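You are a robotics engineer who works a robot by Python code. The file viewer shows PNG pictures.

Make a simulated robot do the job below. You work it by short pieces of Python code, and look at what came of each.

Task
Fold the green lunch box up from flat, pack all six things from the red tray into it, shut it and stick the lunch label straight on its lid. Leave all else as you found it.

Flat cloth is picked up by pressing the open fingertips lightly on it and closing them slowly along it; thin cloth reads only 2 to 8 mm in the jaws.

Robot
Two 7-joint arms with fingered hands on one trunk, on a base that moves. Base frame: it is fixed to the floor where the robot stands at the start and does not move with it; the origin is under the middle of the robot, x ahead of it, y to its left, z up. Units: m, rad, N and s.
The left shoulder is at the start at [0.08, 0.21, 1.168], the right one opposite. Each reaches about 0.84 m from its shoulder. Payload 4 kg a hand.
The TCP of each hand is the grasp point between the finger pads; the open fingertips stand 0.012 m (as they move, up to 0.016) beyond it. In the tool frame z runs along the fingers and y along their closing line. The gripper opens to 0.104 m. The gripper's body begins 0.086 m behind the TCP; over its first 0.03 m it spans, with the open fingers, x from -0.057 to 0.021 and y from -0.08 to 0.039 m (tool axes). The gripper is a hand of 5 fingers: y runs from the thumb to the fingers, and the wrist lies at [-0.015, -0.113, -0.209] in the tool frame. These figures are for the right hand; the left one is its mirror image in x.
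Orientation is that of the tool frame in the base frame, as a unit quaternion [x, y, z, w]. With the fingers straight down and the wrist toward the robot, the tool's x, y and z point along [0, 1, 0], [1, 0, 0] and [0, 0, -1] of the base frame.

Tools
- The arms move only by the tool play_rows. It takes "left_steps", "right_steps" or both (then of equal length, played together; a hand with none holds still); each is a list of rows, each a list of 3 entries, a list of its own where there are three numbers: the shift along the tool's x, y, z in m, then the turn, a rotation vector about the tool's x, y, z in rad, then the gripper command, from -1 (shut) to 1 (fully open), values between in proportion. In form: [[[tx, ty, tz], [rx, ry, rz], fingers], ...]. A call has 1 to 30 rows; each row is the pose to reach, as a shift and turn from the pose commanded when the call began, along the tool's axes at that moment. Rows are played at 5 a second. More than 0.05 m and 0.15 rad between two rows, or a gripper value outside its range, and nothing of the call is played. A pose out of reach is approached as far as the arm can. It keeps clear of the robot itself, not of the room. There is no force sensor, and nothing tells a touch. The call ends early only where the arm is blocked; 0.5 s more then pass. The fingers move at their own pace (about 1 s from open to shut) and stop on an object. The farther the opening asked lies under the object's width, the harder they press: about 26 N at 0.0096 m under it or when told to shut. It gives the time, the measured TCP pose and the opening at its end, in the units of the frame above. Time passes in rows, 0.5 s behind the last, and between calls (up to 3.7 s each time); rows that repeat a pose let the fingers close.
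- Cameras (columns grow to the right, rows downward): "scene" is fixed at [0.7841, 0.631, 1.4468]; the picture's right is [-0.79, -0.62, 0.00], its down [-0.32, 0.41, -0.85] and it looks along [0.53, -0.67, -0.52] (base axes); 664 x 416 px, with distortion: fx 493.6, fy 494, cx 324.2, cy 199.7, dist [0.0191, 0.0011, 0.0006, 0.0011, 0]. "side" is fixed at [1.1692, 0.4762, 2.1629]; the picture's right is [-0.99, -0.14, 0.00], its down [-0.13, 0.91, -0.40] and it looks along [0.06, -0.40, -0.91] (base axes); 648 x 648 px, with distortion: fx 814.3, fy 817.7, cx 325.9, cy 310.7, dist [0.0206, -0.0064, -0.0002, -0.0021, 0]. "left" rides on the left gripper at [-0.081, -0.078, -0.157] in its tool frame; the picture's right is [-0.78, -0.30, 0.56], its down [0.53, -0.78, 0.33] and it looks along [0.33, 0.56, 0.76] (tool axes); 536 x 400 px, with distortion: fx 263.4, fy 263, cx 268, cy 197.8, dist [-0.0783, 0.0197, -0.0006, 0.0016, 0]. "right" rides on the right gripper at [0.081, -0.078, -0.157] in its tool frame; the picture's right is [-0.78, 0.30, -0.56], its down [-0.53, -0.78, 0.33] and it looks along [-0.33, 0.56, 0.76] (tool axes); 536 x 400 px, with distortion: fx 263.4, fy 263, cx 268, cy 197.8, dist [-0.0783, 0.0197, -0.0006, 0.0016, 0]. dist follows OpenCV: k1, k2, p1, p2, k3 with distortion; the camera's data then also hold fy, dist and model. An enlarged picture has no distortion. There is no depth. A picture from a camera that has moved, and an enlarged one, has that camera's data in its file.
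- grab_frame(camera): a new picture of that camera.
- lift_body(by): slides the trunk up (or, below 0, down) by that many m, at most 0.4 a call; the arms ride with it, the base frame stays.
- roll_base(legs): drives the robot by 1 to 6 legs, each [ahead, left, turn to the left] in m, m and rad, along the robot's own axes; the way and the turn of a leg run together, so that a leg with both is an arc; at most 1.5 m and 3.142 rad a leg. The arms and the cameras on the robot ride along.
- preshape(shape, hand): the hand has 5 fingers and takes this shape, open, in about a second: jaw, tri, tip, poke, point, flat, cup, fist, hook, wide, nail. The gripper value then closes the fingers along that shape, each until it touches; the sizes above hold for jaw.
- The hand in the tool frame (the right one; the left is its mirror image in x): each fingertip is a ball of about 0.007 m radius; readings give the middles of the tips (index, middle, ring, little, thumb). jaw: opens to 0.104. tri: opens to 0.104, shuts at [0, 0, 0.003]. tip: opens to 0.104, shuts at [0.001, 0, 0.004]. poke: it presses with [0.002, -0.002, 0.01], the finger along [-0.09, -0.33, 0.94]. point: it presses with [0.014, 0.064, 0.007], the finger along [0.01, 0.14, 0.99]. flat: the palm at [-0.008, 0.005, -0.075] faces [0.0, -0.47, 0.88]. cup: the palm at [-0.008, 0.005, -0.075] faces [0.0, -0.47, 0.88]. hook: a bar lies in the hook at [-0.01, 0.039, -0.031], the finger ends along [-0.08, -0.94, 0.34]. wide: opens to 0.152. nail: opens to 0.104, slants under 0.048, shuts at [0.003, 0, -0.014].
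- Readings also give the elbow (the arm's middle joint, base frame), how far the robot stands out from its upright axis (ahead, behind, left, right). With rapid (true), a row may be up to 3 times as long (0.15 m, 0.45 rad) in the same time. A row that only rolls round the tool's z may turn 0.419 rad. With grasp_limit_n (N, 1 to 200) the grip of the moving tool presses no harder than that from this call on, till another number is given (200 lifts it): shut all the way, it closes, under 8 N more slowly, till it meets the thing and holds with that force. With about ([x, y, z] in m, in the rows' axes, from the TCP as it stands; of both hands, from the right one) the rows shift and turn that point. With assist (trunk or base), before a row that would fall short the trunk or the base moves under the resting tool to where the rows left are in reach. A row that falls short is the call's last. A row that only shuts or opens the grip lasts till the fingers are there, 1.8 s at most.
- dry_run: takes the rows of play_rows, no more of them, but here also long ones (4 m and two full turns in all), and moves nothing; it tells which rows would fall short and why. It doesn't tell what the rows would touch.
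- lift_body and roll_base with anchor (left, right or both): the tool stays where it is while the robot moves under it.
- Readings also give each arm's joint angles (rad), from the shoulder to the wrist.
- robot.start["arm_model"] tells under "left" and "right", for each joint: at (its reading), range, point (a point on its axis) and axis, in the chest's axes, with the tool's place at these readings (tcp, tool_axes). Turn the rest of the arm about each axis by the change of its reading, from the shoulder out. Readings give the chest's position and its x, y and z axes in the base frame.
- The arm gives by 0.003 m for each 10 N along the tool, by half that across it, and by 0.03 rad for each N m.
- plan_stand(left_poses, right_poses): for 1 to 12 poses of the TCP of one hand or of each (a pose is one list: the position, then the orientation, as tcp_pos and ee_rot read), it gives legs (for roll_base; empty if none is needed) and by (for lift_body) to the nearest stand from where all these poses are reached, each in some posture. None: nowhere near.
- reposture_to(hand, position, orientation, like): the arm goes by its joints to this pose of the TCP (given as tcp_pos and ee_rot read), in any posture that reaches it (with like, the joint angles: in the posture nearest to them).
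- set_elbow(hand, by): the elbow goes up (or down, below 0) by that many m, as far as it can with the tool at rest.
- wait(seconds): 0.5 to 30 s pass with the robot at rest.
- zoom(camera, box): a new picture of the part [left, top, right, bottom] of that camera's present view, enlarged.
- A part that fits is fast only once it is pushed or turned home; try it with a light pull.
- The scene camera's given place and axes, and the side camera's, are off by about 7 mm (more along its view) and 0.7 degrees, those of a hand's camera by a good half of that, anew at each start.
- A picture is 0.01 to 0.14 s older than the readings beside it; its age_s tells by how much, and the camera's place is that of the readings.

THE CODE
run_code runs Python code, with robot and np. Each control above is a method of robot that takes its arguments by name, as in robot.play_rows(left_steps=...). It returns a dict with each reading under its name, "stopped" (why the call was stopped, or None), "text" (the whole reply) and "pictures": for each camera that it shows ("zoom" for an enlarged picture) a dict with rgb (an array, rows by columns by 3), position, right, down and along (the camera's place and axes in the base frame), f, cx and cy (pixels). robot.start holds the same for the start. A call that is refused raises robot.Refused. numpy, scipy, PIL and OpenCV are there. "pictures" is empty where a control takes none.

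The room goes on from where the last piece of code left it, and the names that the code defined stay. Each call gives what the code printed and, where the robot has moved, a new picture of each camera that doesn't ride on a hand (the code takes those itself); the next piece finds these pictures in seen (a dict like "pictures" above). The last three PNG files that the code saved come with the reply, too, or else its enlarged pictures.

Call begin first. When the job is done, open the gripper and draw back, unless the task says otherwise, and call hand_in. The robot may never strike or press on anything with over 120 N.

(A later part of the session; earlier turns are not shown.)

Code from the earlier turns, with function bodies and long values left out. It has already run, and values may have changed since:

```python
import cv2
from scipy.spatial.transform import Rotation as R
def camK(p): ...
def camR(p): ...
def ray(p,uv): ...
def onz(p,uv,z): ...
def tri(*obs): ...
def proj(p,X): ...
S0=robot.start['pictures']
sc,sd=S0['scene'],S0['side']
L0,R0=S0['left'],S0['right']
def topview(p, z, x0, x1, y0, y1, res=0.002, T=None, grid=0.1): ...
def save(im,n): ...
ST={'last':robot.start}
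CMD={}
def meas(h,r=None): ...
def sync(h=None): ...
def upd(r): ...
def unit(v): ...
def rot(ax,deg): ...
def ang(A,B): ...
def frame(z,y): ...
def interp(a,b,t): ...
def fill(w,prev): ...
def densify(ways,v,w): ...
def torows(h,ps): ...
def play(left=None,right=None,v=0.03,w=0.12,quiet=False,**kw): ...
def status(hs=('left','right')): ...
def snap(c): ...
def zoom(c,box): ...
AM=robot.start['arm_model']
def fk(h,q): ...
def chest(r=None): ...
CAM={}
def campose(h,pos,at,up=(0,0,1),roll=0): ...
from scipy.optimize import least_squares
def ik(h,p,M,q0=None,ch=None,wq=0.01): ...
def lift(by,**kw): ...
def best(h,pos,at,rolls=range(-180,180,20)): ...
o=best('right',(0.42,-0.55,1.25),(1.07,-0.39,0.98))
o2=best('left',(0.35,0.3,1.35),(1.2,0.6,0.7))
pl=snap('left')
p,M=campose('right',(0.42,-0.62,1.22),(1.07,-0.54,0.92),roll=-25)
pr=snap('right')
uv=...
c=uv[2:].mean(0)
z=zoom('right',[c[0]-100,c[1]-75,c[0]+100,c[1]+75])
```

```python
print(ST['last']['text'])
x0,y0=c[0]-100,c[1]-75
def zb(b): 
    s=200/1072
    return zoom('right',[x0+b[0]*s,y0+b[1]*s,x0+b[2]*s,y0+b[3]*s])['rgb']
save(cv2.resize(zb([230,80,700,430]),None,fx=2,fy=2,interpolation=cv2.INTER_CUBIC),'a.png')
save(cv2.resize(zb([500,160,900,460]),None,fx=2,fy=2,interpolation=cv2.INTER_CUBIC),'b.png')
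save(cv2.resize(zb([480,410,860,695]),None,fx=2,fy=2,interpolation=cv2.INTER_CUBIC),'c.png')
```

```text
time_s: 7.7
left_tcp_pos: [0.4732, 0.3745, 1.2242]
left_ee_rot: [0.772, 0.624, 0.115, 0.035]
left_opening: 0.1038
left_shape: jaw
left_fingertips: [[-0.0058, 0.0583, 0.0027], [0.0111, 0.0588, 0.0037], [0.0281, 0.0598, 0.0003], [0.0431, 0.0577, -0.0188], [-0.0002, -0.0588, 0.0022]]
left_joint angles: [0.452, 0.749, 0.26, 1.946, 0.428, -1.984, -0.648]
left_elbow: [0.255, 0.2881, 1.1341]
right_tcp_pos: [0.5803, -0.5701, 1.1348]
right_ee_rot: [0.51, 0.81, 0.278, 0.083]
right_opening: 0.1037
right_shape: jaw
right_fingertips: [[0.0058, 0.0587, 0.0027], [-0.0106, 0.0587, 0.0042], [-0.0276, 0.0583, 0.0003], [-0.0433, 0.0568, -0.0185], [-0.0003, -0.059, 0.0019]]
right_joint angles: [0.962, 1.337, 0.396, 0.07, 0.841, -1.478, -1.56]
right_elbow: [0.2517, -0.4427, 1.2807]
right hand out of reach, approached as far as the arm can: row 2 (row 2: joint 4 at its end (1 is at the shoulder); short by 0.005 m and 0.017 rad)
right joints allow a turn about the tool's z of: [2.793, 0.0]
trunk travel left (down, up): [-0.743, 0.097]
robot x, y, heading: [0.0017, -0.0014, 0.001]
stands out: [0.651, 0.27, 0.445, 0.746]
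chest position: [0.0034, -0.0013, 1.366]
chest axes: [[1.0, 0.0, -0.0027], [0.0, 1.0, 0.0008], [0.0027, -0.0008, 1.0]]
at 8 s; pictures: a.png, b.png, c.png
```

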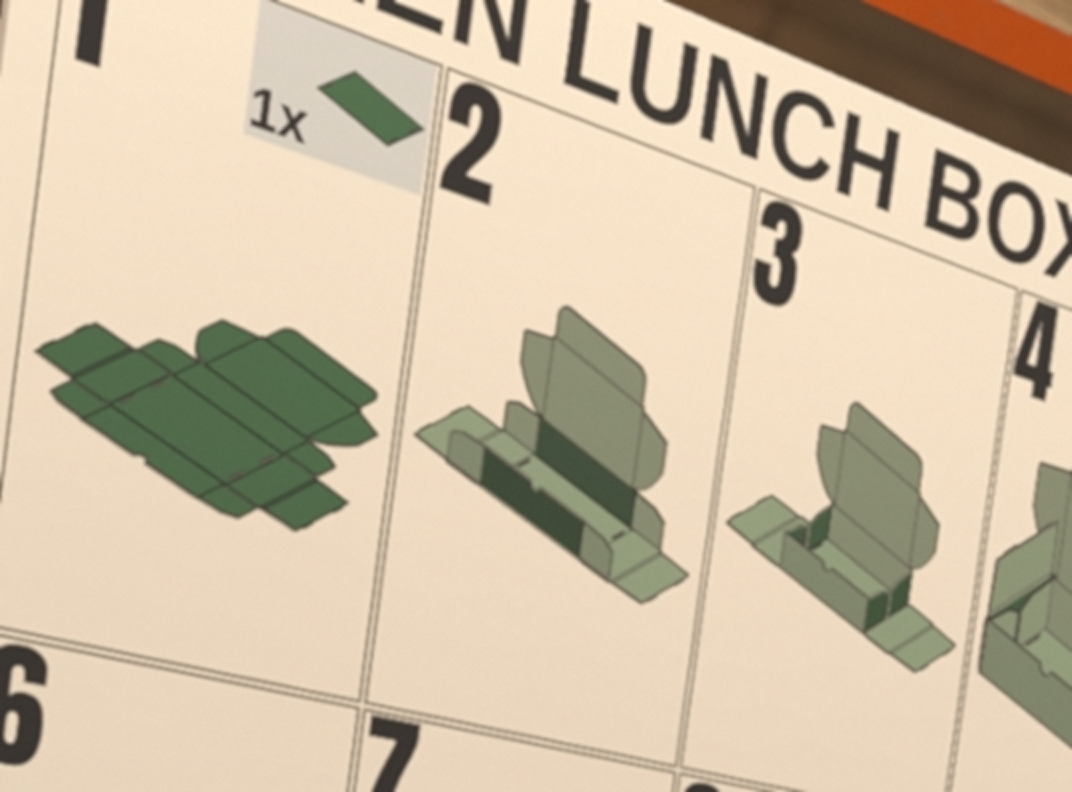

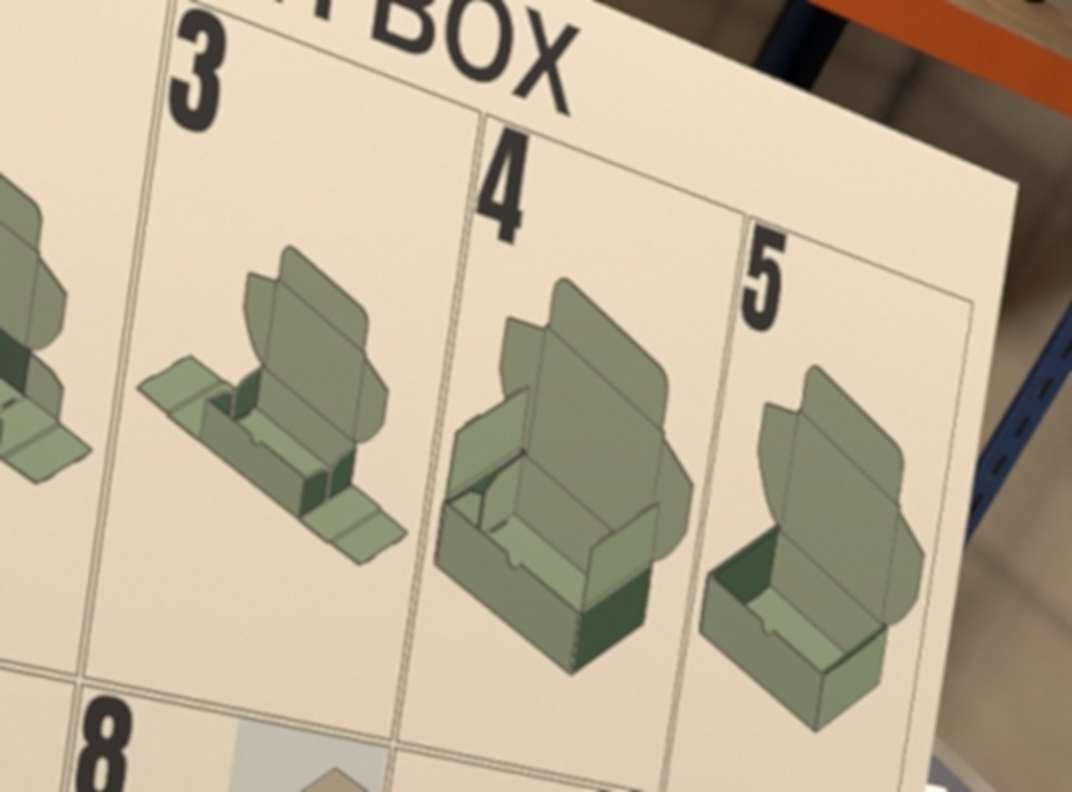

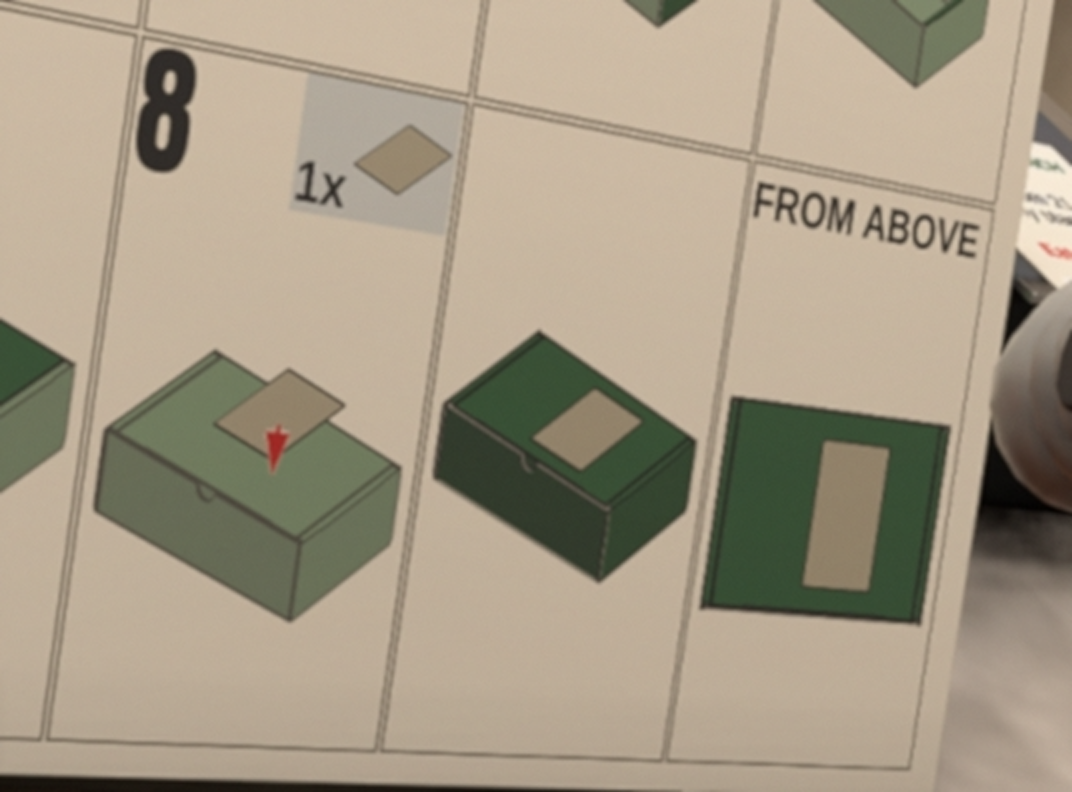

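```python
import pickle
SHEET=zoom('right',[x0+480*200/1072,y0+410*200/1072,x0+860*200/1072,y0+695*200/1072])
save(SHEET['rgb'],'/workdir/runs/start0/sheet_keep.bmp')
_old=play
def play(left=None,right=None,v=0.03,w=0.12,quiet=False,**kw):
    ways={h:x for h,x in (('left',left),('right',right)) if x is not None}
    d=densify(ways,v,w); n=len(next(iter(d.values()))); i=0
    while i<n:
        j=min(n,i+30)
        for k in range(i,j):
            if any(ang(CMD[h][1],d[h][k][1])>2.8 for h in d): j=k;break
        r=upd(robot.play_rows(**{h+'_steps':torows(h,d[h][i:j]) for h in d},**kw))
        odd=[l for l in r['text'].split('\n') if ('out of reach' in l or 'block' in l or 'short' in l or 'stopped' in l)]
        if r['stopped'] or odd:
            print('STOPPED:',r['stopped'],odd)
            for h in d: CMD[h][2]=d[h][j-1][2]; sync(h)
            ST['ok']=False; status(); return False
        for h in d: CMD[h]=list(d[h][j-1])
        i=j
    ST['ok']=True
    if not quiet: status(list(d))
    return True
sync()
DOWN=frame([0,0,-1],[1,0,0])
play(right=[((0.42,-0.22,1.17),DOWN)])
o2=best('left',(0.35,0.3,1.4),(0.9,1.2,0.3)); print([(round(x[0],2),x[1],x[2],x[4]) for x in o2[:3]])
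pl=snap('left')
play(left=[(o2[0][2],o2[0][3])])
pl2=snap('left'); save(pl2['rgb'],'b.png')
save(np.hstack([topview(pl,0,-0.3,2.7,-0.5,2.2,res=0.005,grid=0.5),topview(pl2,0,-0.3,2.7,-0.5,2.2,res=0.005,grid=0.5)]),'a.png')
```

```text
right p [ 0.4206 -0.2195  1.1726] err mm [0.6 0.5 2.6] deg 0.3 open 0.1037 q [ 0.75  0.66 -0.73  2.24  0.46 -2.01  0.36]
[(np.float64(0.55), 80, array([0.3853, 0.4243, 1.2562]), array([ 1.3469,  1.247 , -0.8292,  1.9739,  0.9748, -1.9871,  0.2951])), (np.float64(0.59), 100, array([0.3889, 0.4326, 1.2648]), array([ 1.3118,  1.4016, -0.9296,  1.8532,  1.0889, -1.9871,  0.0565])), (np.float64(0.71), 60, array([0.3856, 0.4145, 1.2484]), array([ 1.349 ,  1.0741, -0.7461,  2.1042,  0.8166, -1.9871,  0.5198]))]
left p [0.3834 0.4269 1.2561] err mm [-1.9  2.6 -0.1] deg 0.2 open 0.1038 q [ 1.34  1.22 -0.8   1.98  0.95 -2.02  0.27]
at 14 s; pictures: scene, side, b.png, a.png
```

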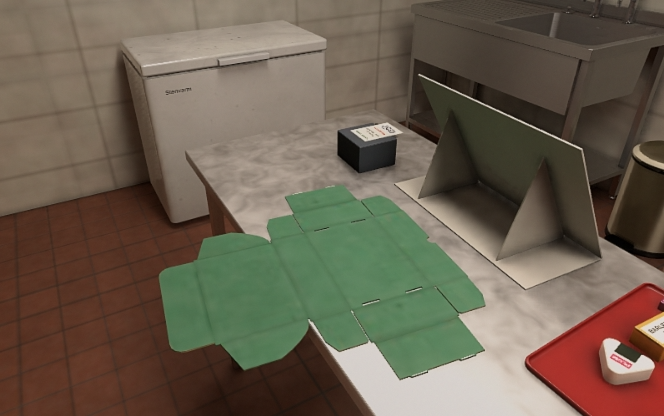

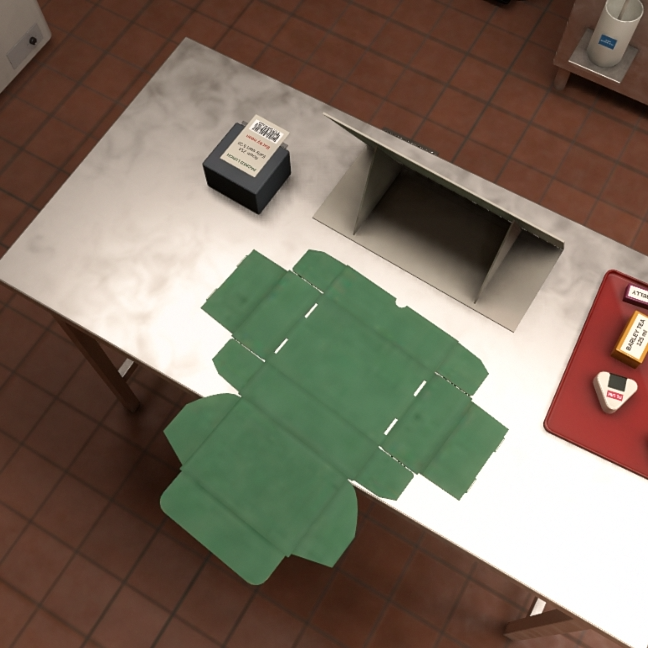

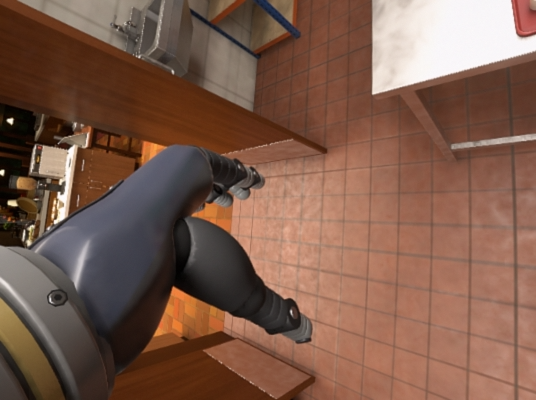

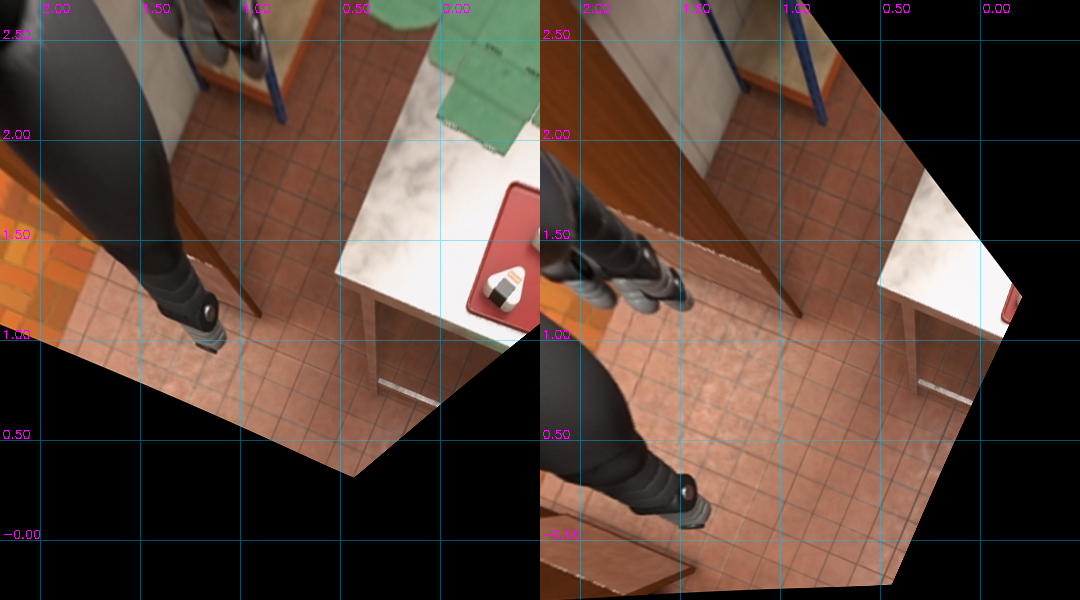

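```python
o=best('left',(0.42,0.25,1.3),(0.3,0.2,0.0)); print([(round(x[0],2),x[1],x[2],x[4]) for x in o[:3]])
save(np.hstack([topview(sc,0,0,3.5,-2.2,0.8,res=0.006,grid=0.5),topview(sd,0,0,3.5,-2.2,0.8,res=0.006,grid=0.5)]),'a.png')
print(tri((pl,(262,0)),(pl2,(326,152)))) if False else None
save(np.hstack([pl['rgb'],L0['rgb']]),'b.png')
```

```text
[(np.float64(0.85), -140, array([0.3674, 0.2501, 1.114 ]), array([ 1.1753,  0.8434, -1.0333,  1.7813,  1.2255, -1.9871,  0.6852])), (np.float64(0.9), -120, array([0.372 , 0.2617, 1.1131]), array([ 1.1019,  0.9434, -1.0673,  1.6282,  1.3279, -1.9871,  0.3543])), (np.float64(0.93), -160, array([0.367 , 0.2376, 1.1145]), array([ 1.2289,  0.7598, -1.0372,  1.9333,  1.1088, -1.9871,  1.0311]))]
at 14 s; pictures: a.png, b.png
```

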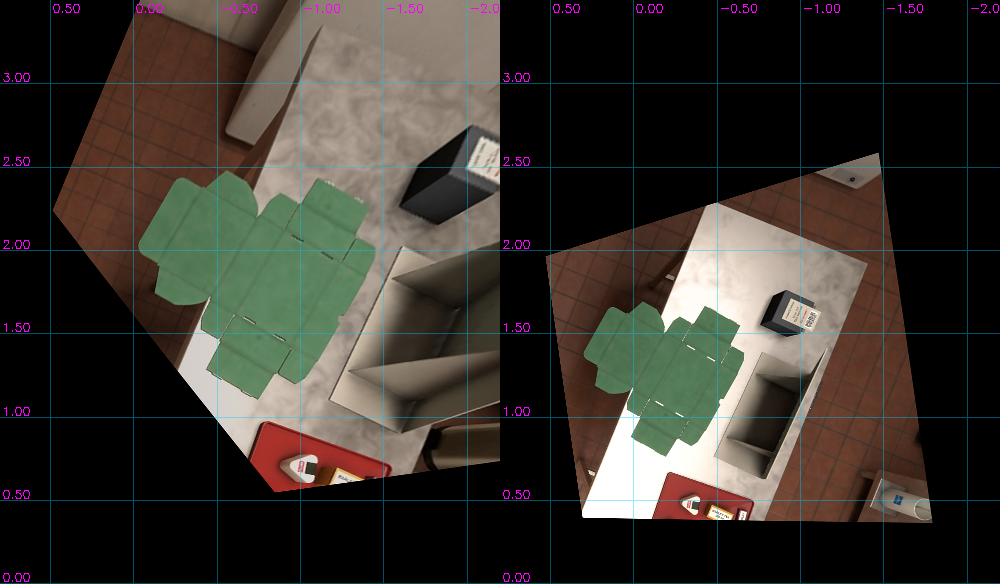

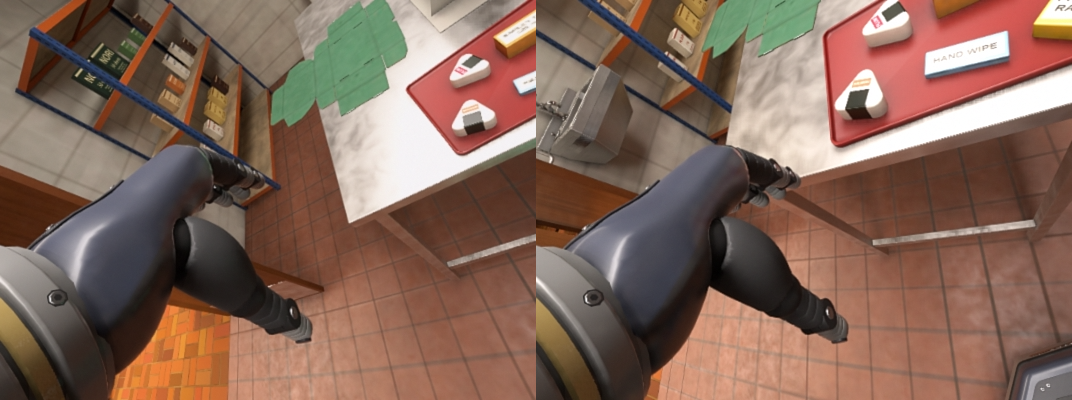

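```python
play(left=[(o[0][2],o[0][3])])
pl3=snap('left'); save(pl3['rgb'],'b.png')
save(np.hstack([topview(pl3,0,-0.5,1.3,-0.6,1.1,res=0.003,grid=0.1),topview(pl3,0.3,-0.5,1.3,-0.6,1.1,res=0.003,grid=0.1)]),'a.png')
```

```text
left p [0.3651 0.2517 1.1133] err mm [-2.3  1.6 -0.7] deg 0.4 open 0.1038 q [ 1.34  1.15 -1.39  1.8   1.52 -1.66  0.74]
at 17 s; pictures: scene, side, b.png, a.png
```

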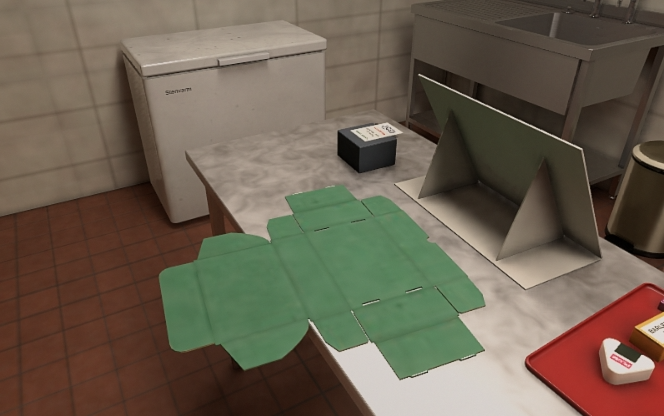

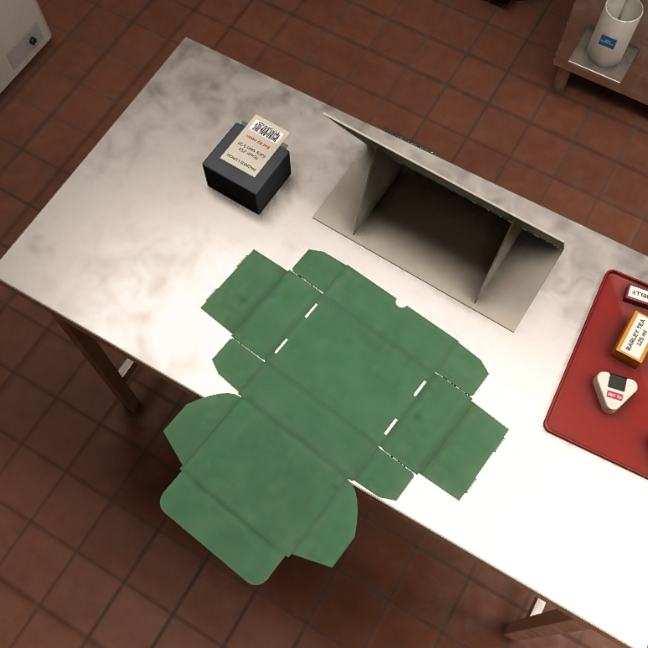

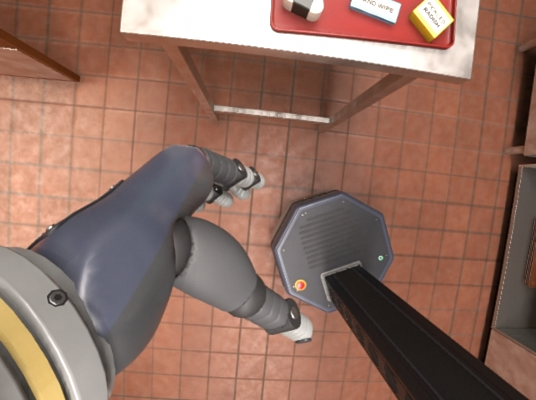

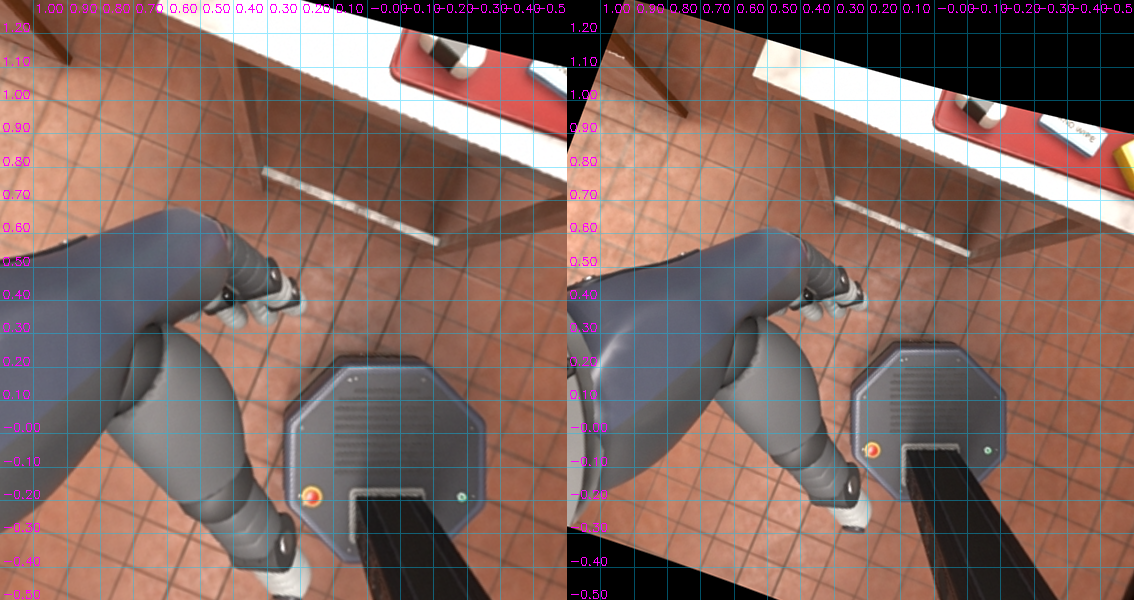

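```python
cL=tri((pl3,(121,32)),(pl2,(372,95)),(pl,(349,222))); print('corner',cL, onz(pl3,(121,32),0.85),onz(pl3,(471,79),0.85))
print('door',onz(pl3,(79,81),0),onz(pl2,(327,153),0),tri((pl3,(79,81)),(pl2,(327,153)),(pl,(324,291))))
print('leg',onz(pl3,(213,120),0),onz(pl2,(451,160),0))
def repost(h,p,M,like=None):
    kw={} if like is None else {'like':[float(x) for x in like]}
    r=upd(robot.reposture_to(hand=h,position=[float(x) for x in p],orientation=[float(x) for x in R.from_matrix(M).as_quat()],**kw))
    CMD[h]=[np.array(p,float),M,CMD[h][2]]; print(r['stopped']); status([h]); return r
FW=rot([0,1,0],-15)@DOWN
repost('left',(0.48,0.17,1.2),FW,robot.start['left_joint angles'])
repost('right',(0.48,-0.17,1.2),FW,robot.start['right_joint angles'])
print(ST['last']['stands out'])
```

```text
corner (array([0.7197, 0.3856, 0.8405]), [0.0017, 0.0027, 0.0028]) [0.7121 0.3814 0.85  ] [ 0.4726 -0.1946  0.85  ]
door [1.106  0.8932 0.    ] [1.104  0.8958 0.    ] (array([ 1.1254,  0.9123, -0.0355]), [0.0014, 0.0022, 0.0033])
leg [0.7352 0.3334 0.    ] [0.7384 0.3349 0.    ]
None
left p [0.4797 0.1713 1.2006] err mm [-0.3  1.3  0.6] deg 0.3 open 0.1038 q [ 0.96  1.23 -1.36  2.21  0.58 -1.51  1.05]
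None
right p [ 0.4808 -0.1698  1.1996] err mm [ 0.8  0.2 -0.4] deg 0.2 open 0.1037 q [-0.01  0.49 -0.1   2.21 -0.05 -1.79  0.09]
[0.551, 0.27, 0.522, 0.275]
at 21 s; pictures: scene, side
```

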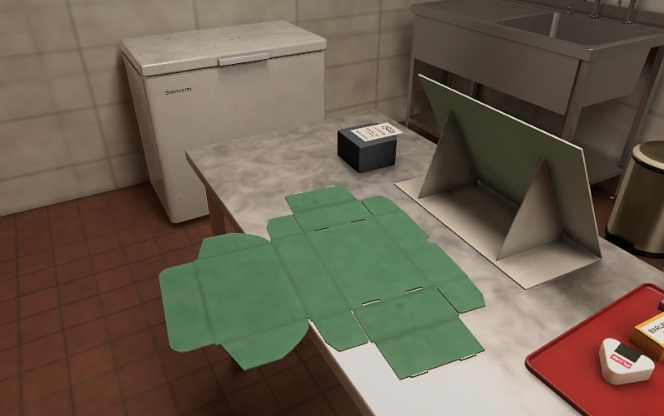

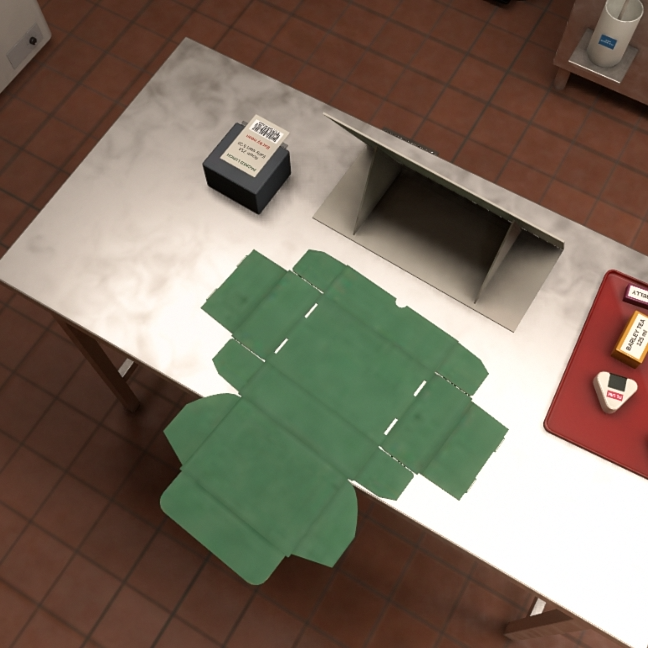

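```python
r=upd(robot.set_elbow(hand='left',by=-0.3)); status(); print(r['stands out'],r['left_elbow'],r['right_elbow'])
```

```text
left p [0.4793 0.1708 1.2003] err mm [-0.7  0.8  0.3] deg 0.3 open 0.1038 q [ 0.13  0.51 -0.26  2.2  -0.   -1.8   0.16]
right p [ 0.4797 -0.1699  1.1999] err mm [-0.3  0.1 -0.1] deg 0.1 open 0.1037 q [-0.01  0.49 -0.1   2.21 -0.05 -1.79  0.09]
[0.55, 0.27, 0.282, 0.276] [0.2096, 0.2317, 1.0978] [0.2045, -0.2117, 1.0952]
at 23 s; pictures: scene, side
```

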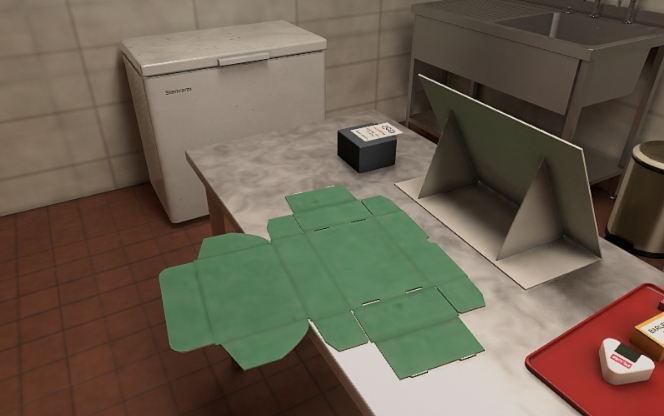

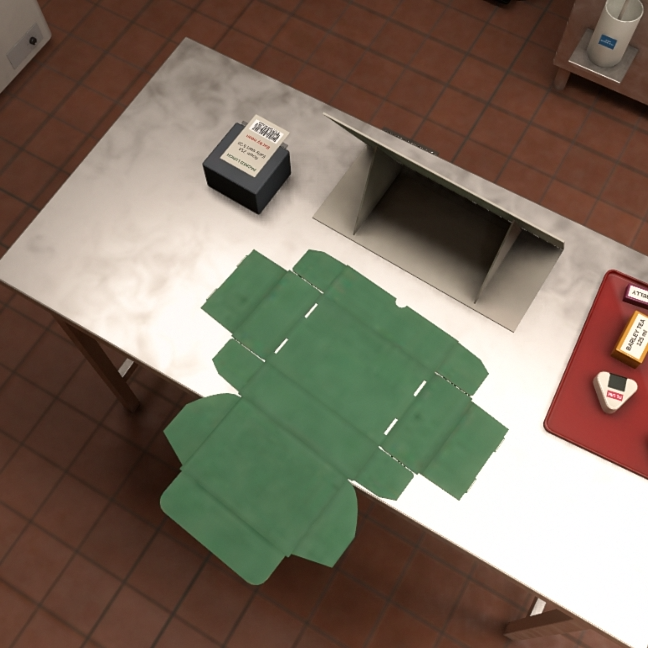

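```python
TH=np.radians(-112.7); WO=np.array([0.712,0.381,0.]); WR=R.from_rotvec([0,0,TH]).as_matrix()
def toW(p): return WR.T@(np.array(p,float)-WO)
def toB(p): return WR@np.array(p,float)+WO
def meas(h,r=None):
    r=r or ST['last']; return toW(r[h+'_tcp_pos']),WR.T@R.from_quat(r[h+'_ee_rot']).as_matrix()
def chest(r=None):
    r=r or ST['last']; return toW(r['chest position']),WR.T@np.array(r['chest axes']).T
def picW(p):
    p=dict(p); p['position']=toW(p['position'])
    for k in ('right','down','along'): p[k]=WR.T@np.array(p[k])
    return p
def snap(c): return picW(robot.grab_frame(camera=c)['pictures'][c])
def zoom(c,box): return picW(robot.zoom(camera=c,box=[int(b) for b in box])['pictures']['zoom'])
def repost(h,p,M,like=None):
    kw={} if like is None else {'like':[float(x) for x in like]}
    r=upd(robot.reposture_to(hand=h,position=[float(x) for x in toB(p)],orientation=[float(x) for x in R.from_matrix(WR@M).as_quat()],**kw))
    CMD[h]=[np.array(p,float),M,CMD[h][2]]; print(r['stopped']); status([h]); return r
def basepose():
    x,y,h=ST['last']['robot x, y, heading']; p=toW([x,y,0]); return np.array([p[0],p[1],np.degrees((h-TH+np.pi)%(2*np.pi)-np.pi)])
def drive(X,Y,hd=None,**kw):
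    b=basepose(); th=np.radians(b[2]); d=np.array([X-b[0],Y-b[1]])
    legs=[]
    a=[float(d@[np.cos(th),np.sin(th)]),float(d@[-np.sin(th),np.cos(th)]),0.0]
    if np.hypot(a[0],a[1])>0.003: legs.append(a)
    if hd is not None and abs(hd-b[2])>0.3: legs.append([0.0,0.0,float(np.radians(hd-b[2]))])
    if legs:
        r=upd(robot.roll_base(legs=legs,**kw)); sync(); print(r['stopped'],[l for l in r['text'].split('\n') if 'bump' in l or 'short' in l],basepose())
sync()
print(basepose(),'door',toW([1.11,0.9,0]),'leg',toW([0.737,0.334,0]))
b=basepose(); drive(b[0],b[1],90)
drive(-0.30,-0.5,90)
pl=snap('left');pr=snap('right'); save(np.hstack([pl['rgb'],pr['rgb']]),'a.png')
save(np.hstack([topview(pl,0,-1.2,0.4,-0.6,1.2,res=0.003,grid=0.1)]),'b.png')
```

```text
[  0.6269  -0.5077 112.7573] door [-0.6324  0.1669  0.    ] leg [0.0337 0.0412 0.    ]
None [] [ 0.6286 -0.5081 90.0682]
None [] [-0.3017 -0.4985 89.266 ]
at 30 s; pictures: scene, side, a.png, b.png
```

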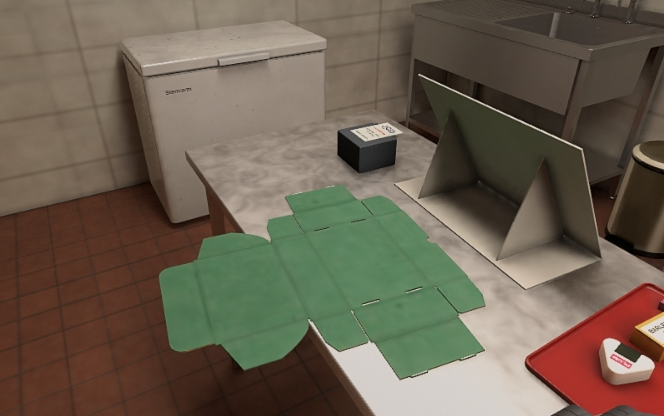

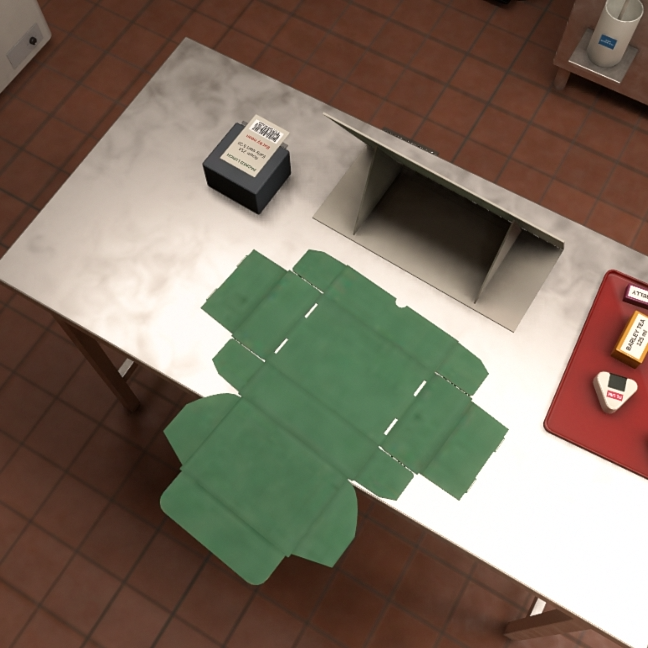

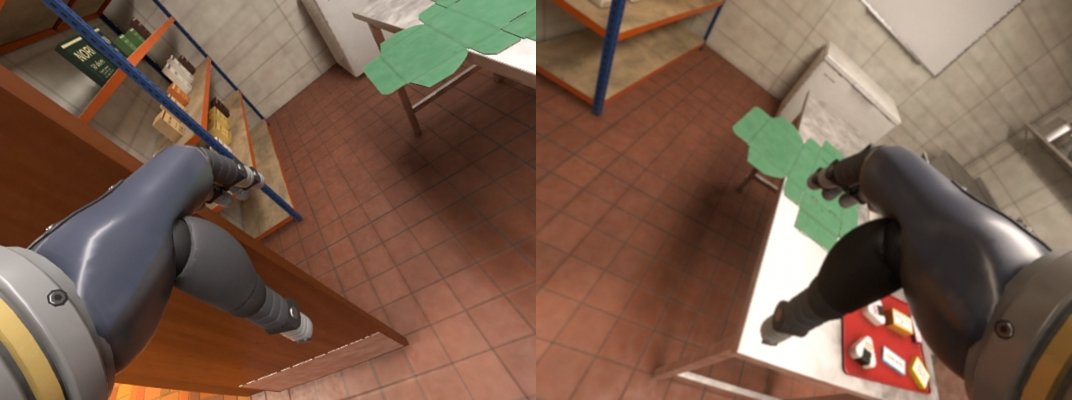

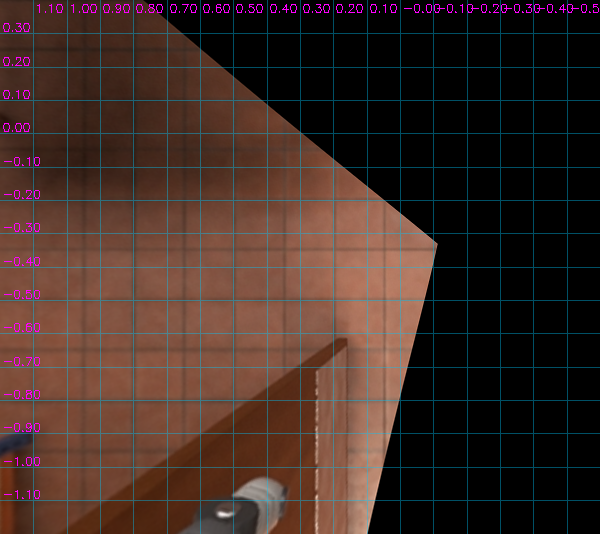

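```python
drive(-0.288,-0.3,90)
drive(-0.288,0.0,90)
drive(-0.29,0.2,90)
print(ST['last']['stands out'])
```

```text
None [] [-0.2881 -0.304  89.9536]
None [] [-0.2905  0.0003 89.7244]
None [] [-0.2922  0.2019 90.1255]
[0.551, 0.27, 0.283, 0.275]
at 38 s; pictures: scene, side
```

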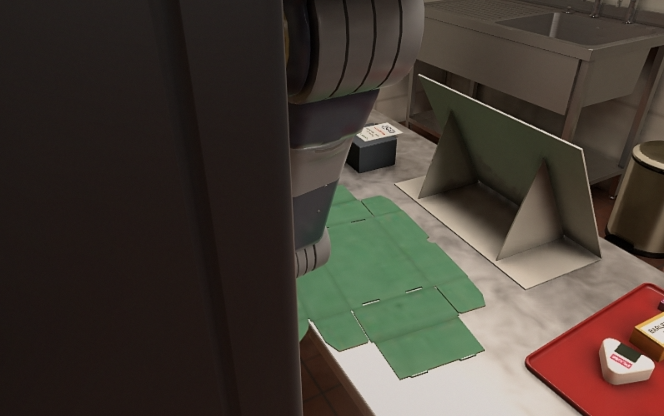

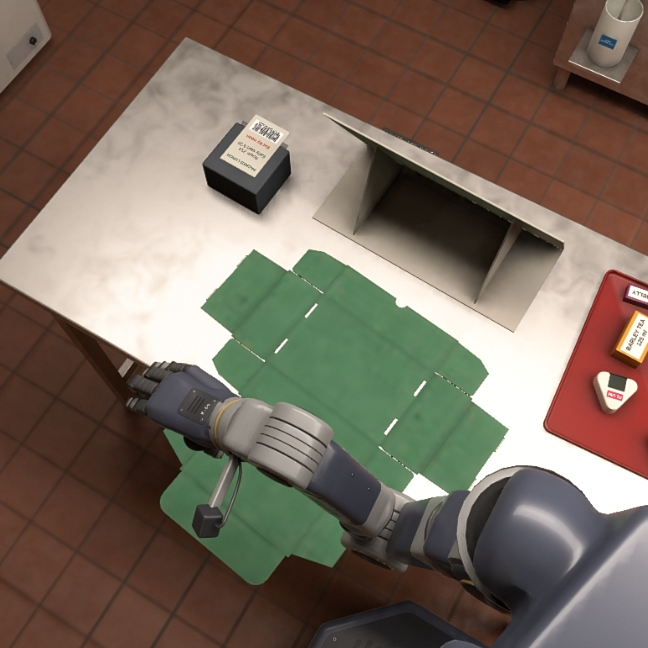

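```python
drive(-0.305,0.34,90)
drive(-0.39,0.51,90)
drive(-0.40,0.60,0)
pl=snap('left');pr=snap('right'); save(np.hstack([pl['rgb'],pr['rgb']]),'a.png'); status()
```

```text
None [] [-0.3054  0.3388 89.839 ]
None [] [-0.3884  0.5105 89.8963]
None [] [-0.4002  0.6058  0.9732]
left p [0.0766 0.7832 1.1994] err mm [0. 0. 0.] deg 0.0 open 0.1038 q [ 0.13  0.51 -0.26  2.2  -0.   -1.8   0.16]
right p [0.0835 0.4427 1.1999] err mm [0. 0. 0.] deg 0.0 open 0.1037 q [-0.01  0.49 -0.1   2.21 -0.05 -1.79  0.09]
at 47 s; pictures: scene, side, a.png
```

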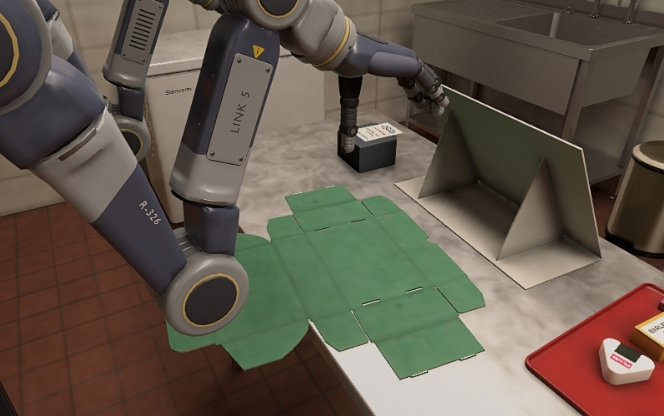

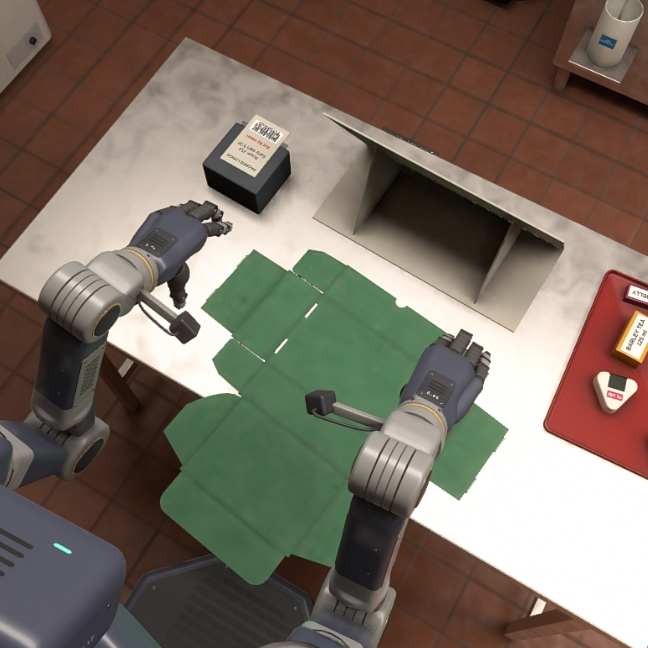

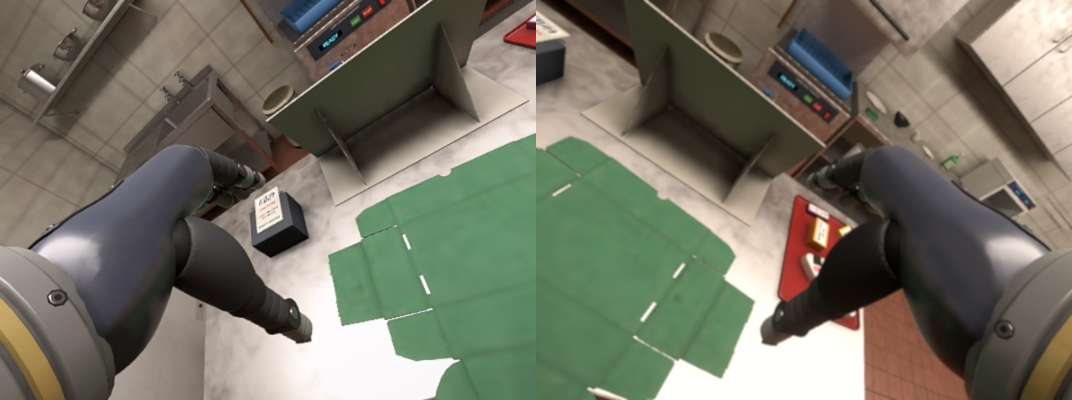

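```python
VIEWS=[]
def view(h):
    p=snap(h); p['tool']=meas(h); p['cam']=h; return p
def orient(yaw=0,pitch=0,roll=0):
    # start: fingers down, tool y along +X. pitch>0 swings the fingers forward; roll about forward axis; yaw about Z
    return rot([0,0,1],yaw)@rot([1,0,0],roll)@rot([0,1,0],-pitch)@DOWN
poses=[((0.05,0.80,1.08),(0,-10,0)),((0.10,0.70,1.02),(-30,-10,0)),((0.05,0.72,1.10),(-70,-10,-10)),((0.12,0.85,1.05),(-40,10,-25)),((0.02,0.66,1.03),(10,0,-20))]
for pos,o in poses:
    for h in ['left','right']:
        s=1 if h=='left' else -1
        p=np.array([pos[0],0.6+s*(pos[1]-0.6),pos[2]]); M=orient(s*o[0],o[1],s*o[2])
        q,e,a,pts=ik(h,p,M); print(h,q,round(e,4),round(a,1),pts[3])
```

```text
left [ 0.1764  0.4043 -0.2322  1.9443  0.0755 -1.8659  0.0805] 0.0 0.0 [-0.2268  0.8392  1.0838]
right [ 0.0835  0.3767 -0.0348  1.9726  0.0275 -1.8782 -0.0153] 0.0 0.0 [-0.2249  0.3887  1.0808]
left [ 0.0517  0.4778 -0.3279  1.591   0.2683 -1.5803 -0.1993] 0.0 0.0 [-0.2037  0.8302  1.0922]
right [-0.0245  0.4359 -0.1389  1.6295  0.2111 -1.6107 -0.2845] 0.0 0.0 [-0.2077  0.3973  1.0869]
left [ 0.2618  0.7215 -0.4265  1.544   0.8721 -1.9871 -0.6583] 0.0 0.0 [-0.1491  0.8743  1.13  ]
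right [ 0.3727  0.7157 -0.4889  1.5781  0.9173 -1.9871 -0.6481] 0.0 0.0 [-0.1476  0.3229  1.1292]
left [ 0.3761  0.6149  0.1313  1.2393  0.8494 -1.7619 -0.7972] 0.0 0.0 [-0.1783  0.8732  1.1108]
right [ 0.3406  0.6219  0.297   1.2487  0.7618 -1.8302 -0.8542] 0.0 0.0 [-0.1636  0.3505  1.1122]
left [-0.0096 -0.0093 -0.4009  2.0506 -0.0981 -1.3262  0.6715] 0.0 0.0 [-0.3454  0.823   1.0674]
right [-0.1122 -0.0488 -0.2265  2.0855 -0.0802 -1.3193  0.6356] 0.0 0.0 [-0.3497  0.3865  1.0684]
at 47 s; pictures: none, as the robot has not moved
```

```python
PARK={'left':(np.array([0.03,0.90,1.2]),orient(0,10,0)),'right':(np.array([0.03,0.30,1.2]),orient(0,10,0))}
play(left=[PARK['left']],right=[PARK['right']],quiet=True)
for h in ['left','right']:
    s=1 if h=='left' else -1
    for pos,o in poses:
        p=np.array([pos[0],0.6+s*(pos[1]-0.6),pos[2]]); M=orient(s*o[0],o[1],s*o[2])
        play(**{h:[(p,M)]},quiet=True); upd(robot.wait(seconds=0.5)); VIEWS.append(view(h))
    play(**{h:[PARK[h]]},quiet=True)
ims=[v['rgb'] for v in VIEWS]
save(np.vstack([np.hstack(ims[0:3]),np.hstack(ims[3:6]),np.hstack(ims[6:9])]),'a.png')
```

```text
at 79 s; pictures: scene, side, a.png
```

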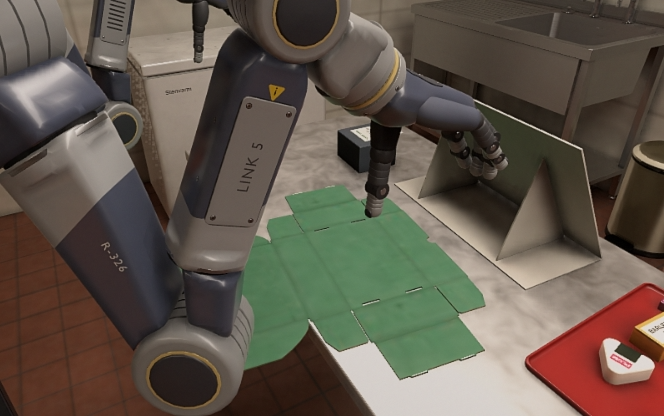

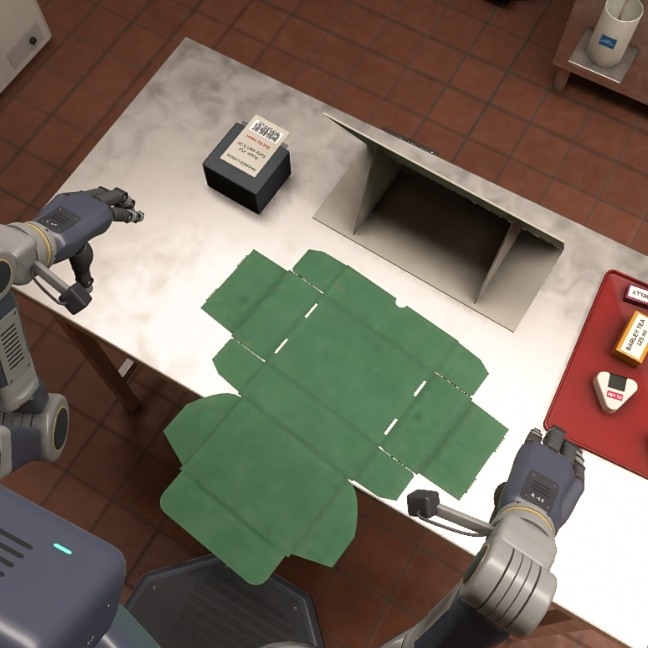

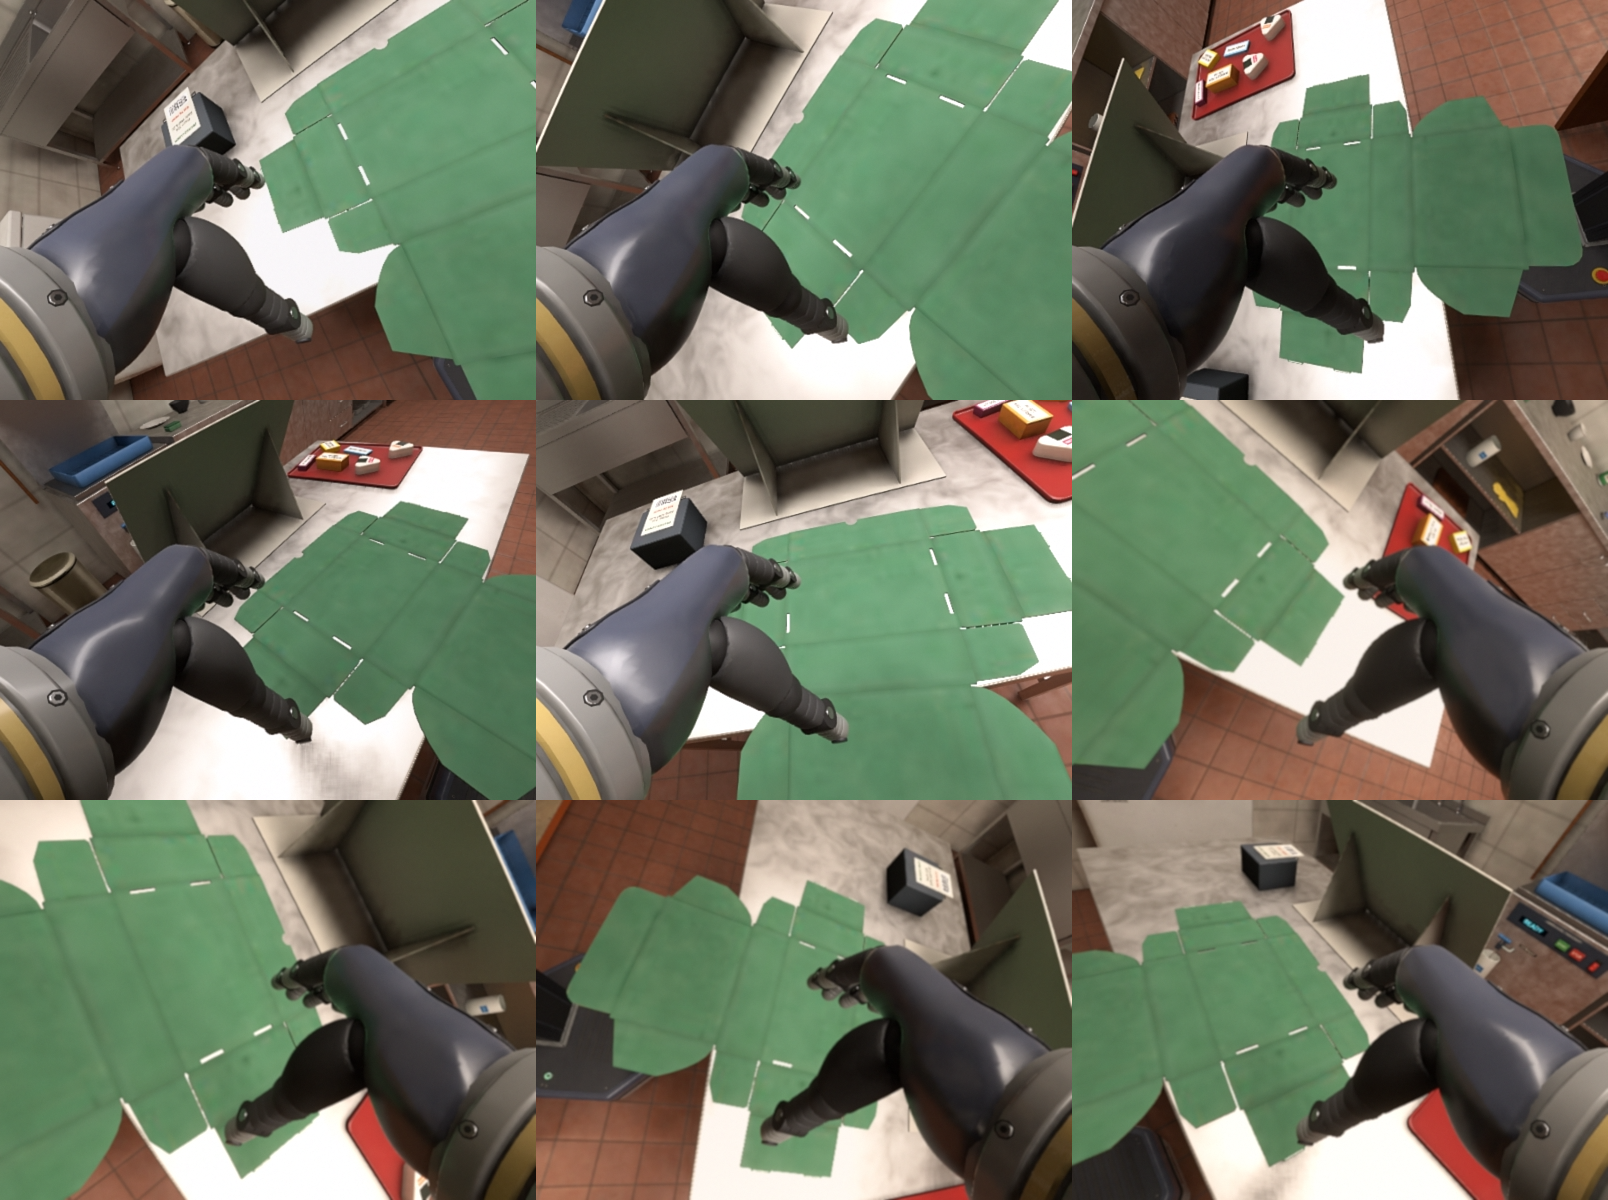

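```python
ZS=zoom('side',[150,235,520,605]); ZC=zoom('scene',[220,170,520,390])
sdW=picW(sd); scW=picW(sc)
save(topview(ZS,0.852,-0.25,0.35,0.30,0.92,res=0.0006,grid=0.05),'a.png')
a=zoom('scene',[340,280,500,385])['rgb']; b=zoom('side',[370,360,520,510])['rgb']
save(cv2.resize(a,None,fx=1.5,fy=1.5,interpolation=cv2.INTER_CUBIC),'b.png'); save(b,'c.png')
```

```text
at 79 s; pictures: a.png, b.png, c.png
```

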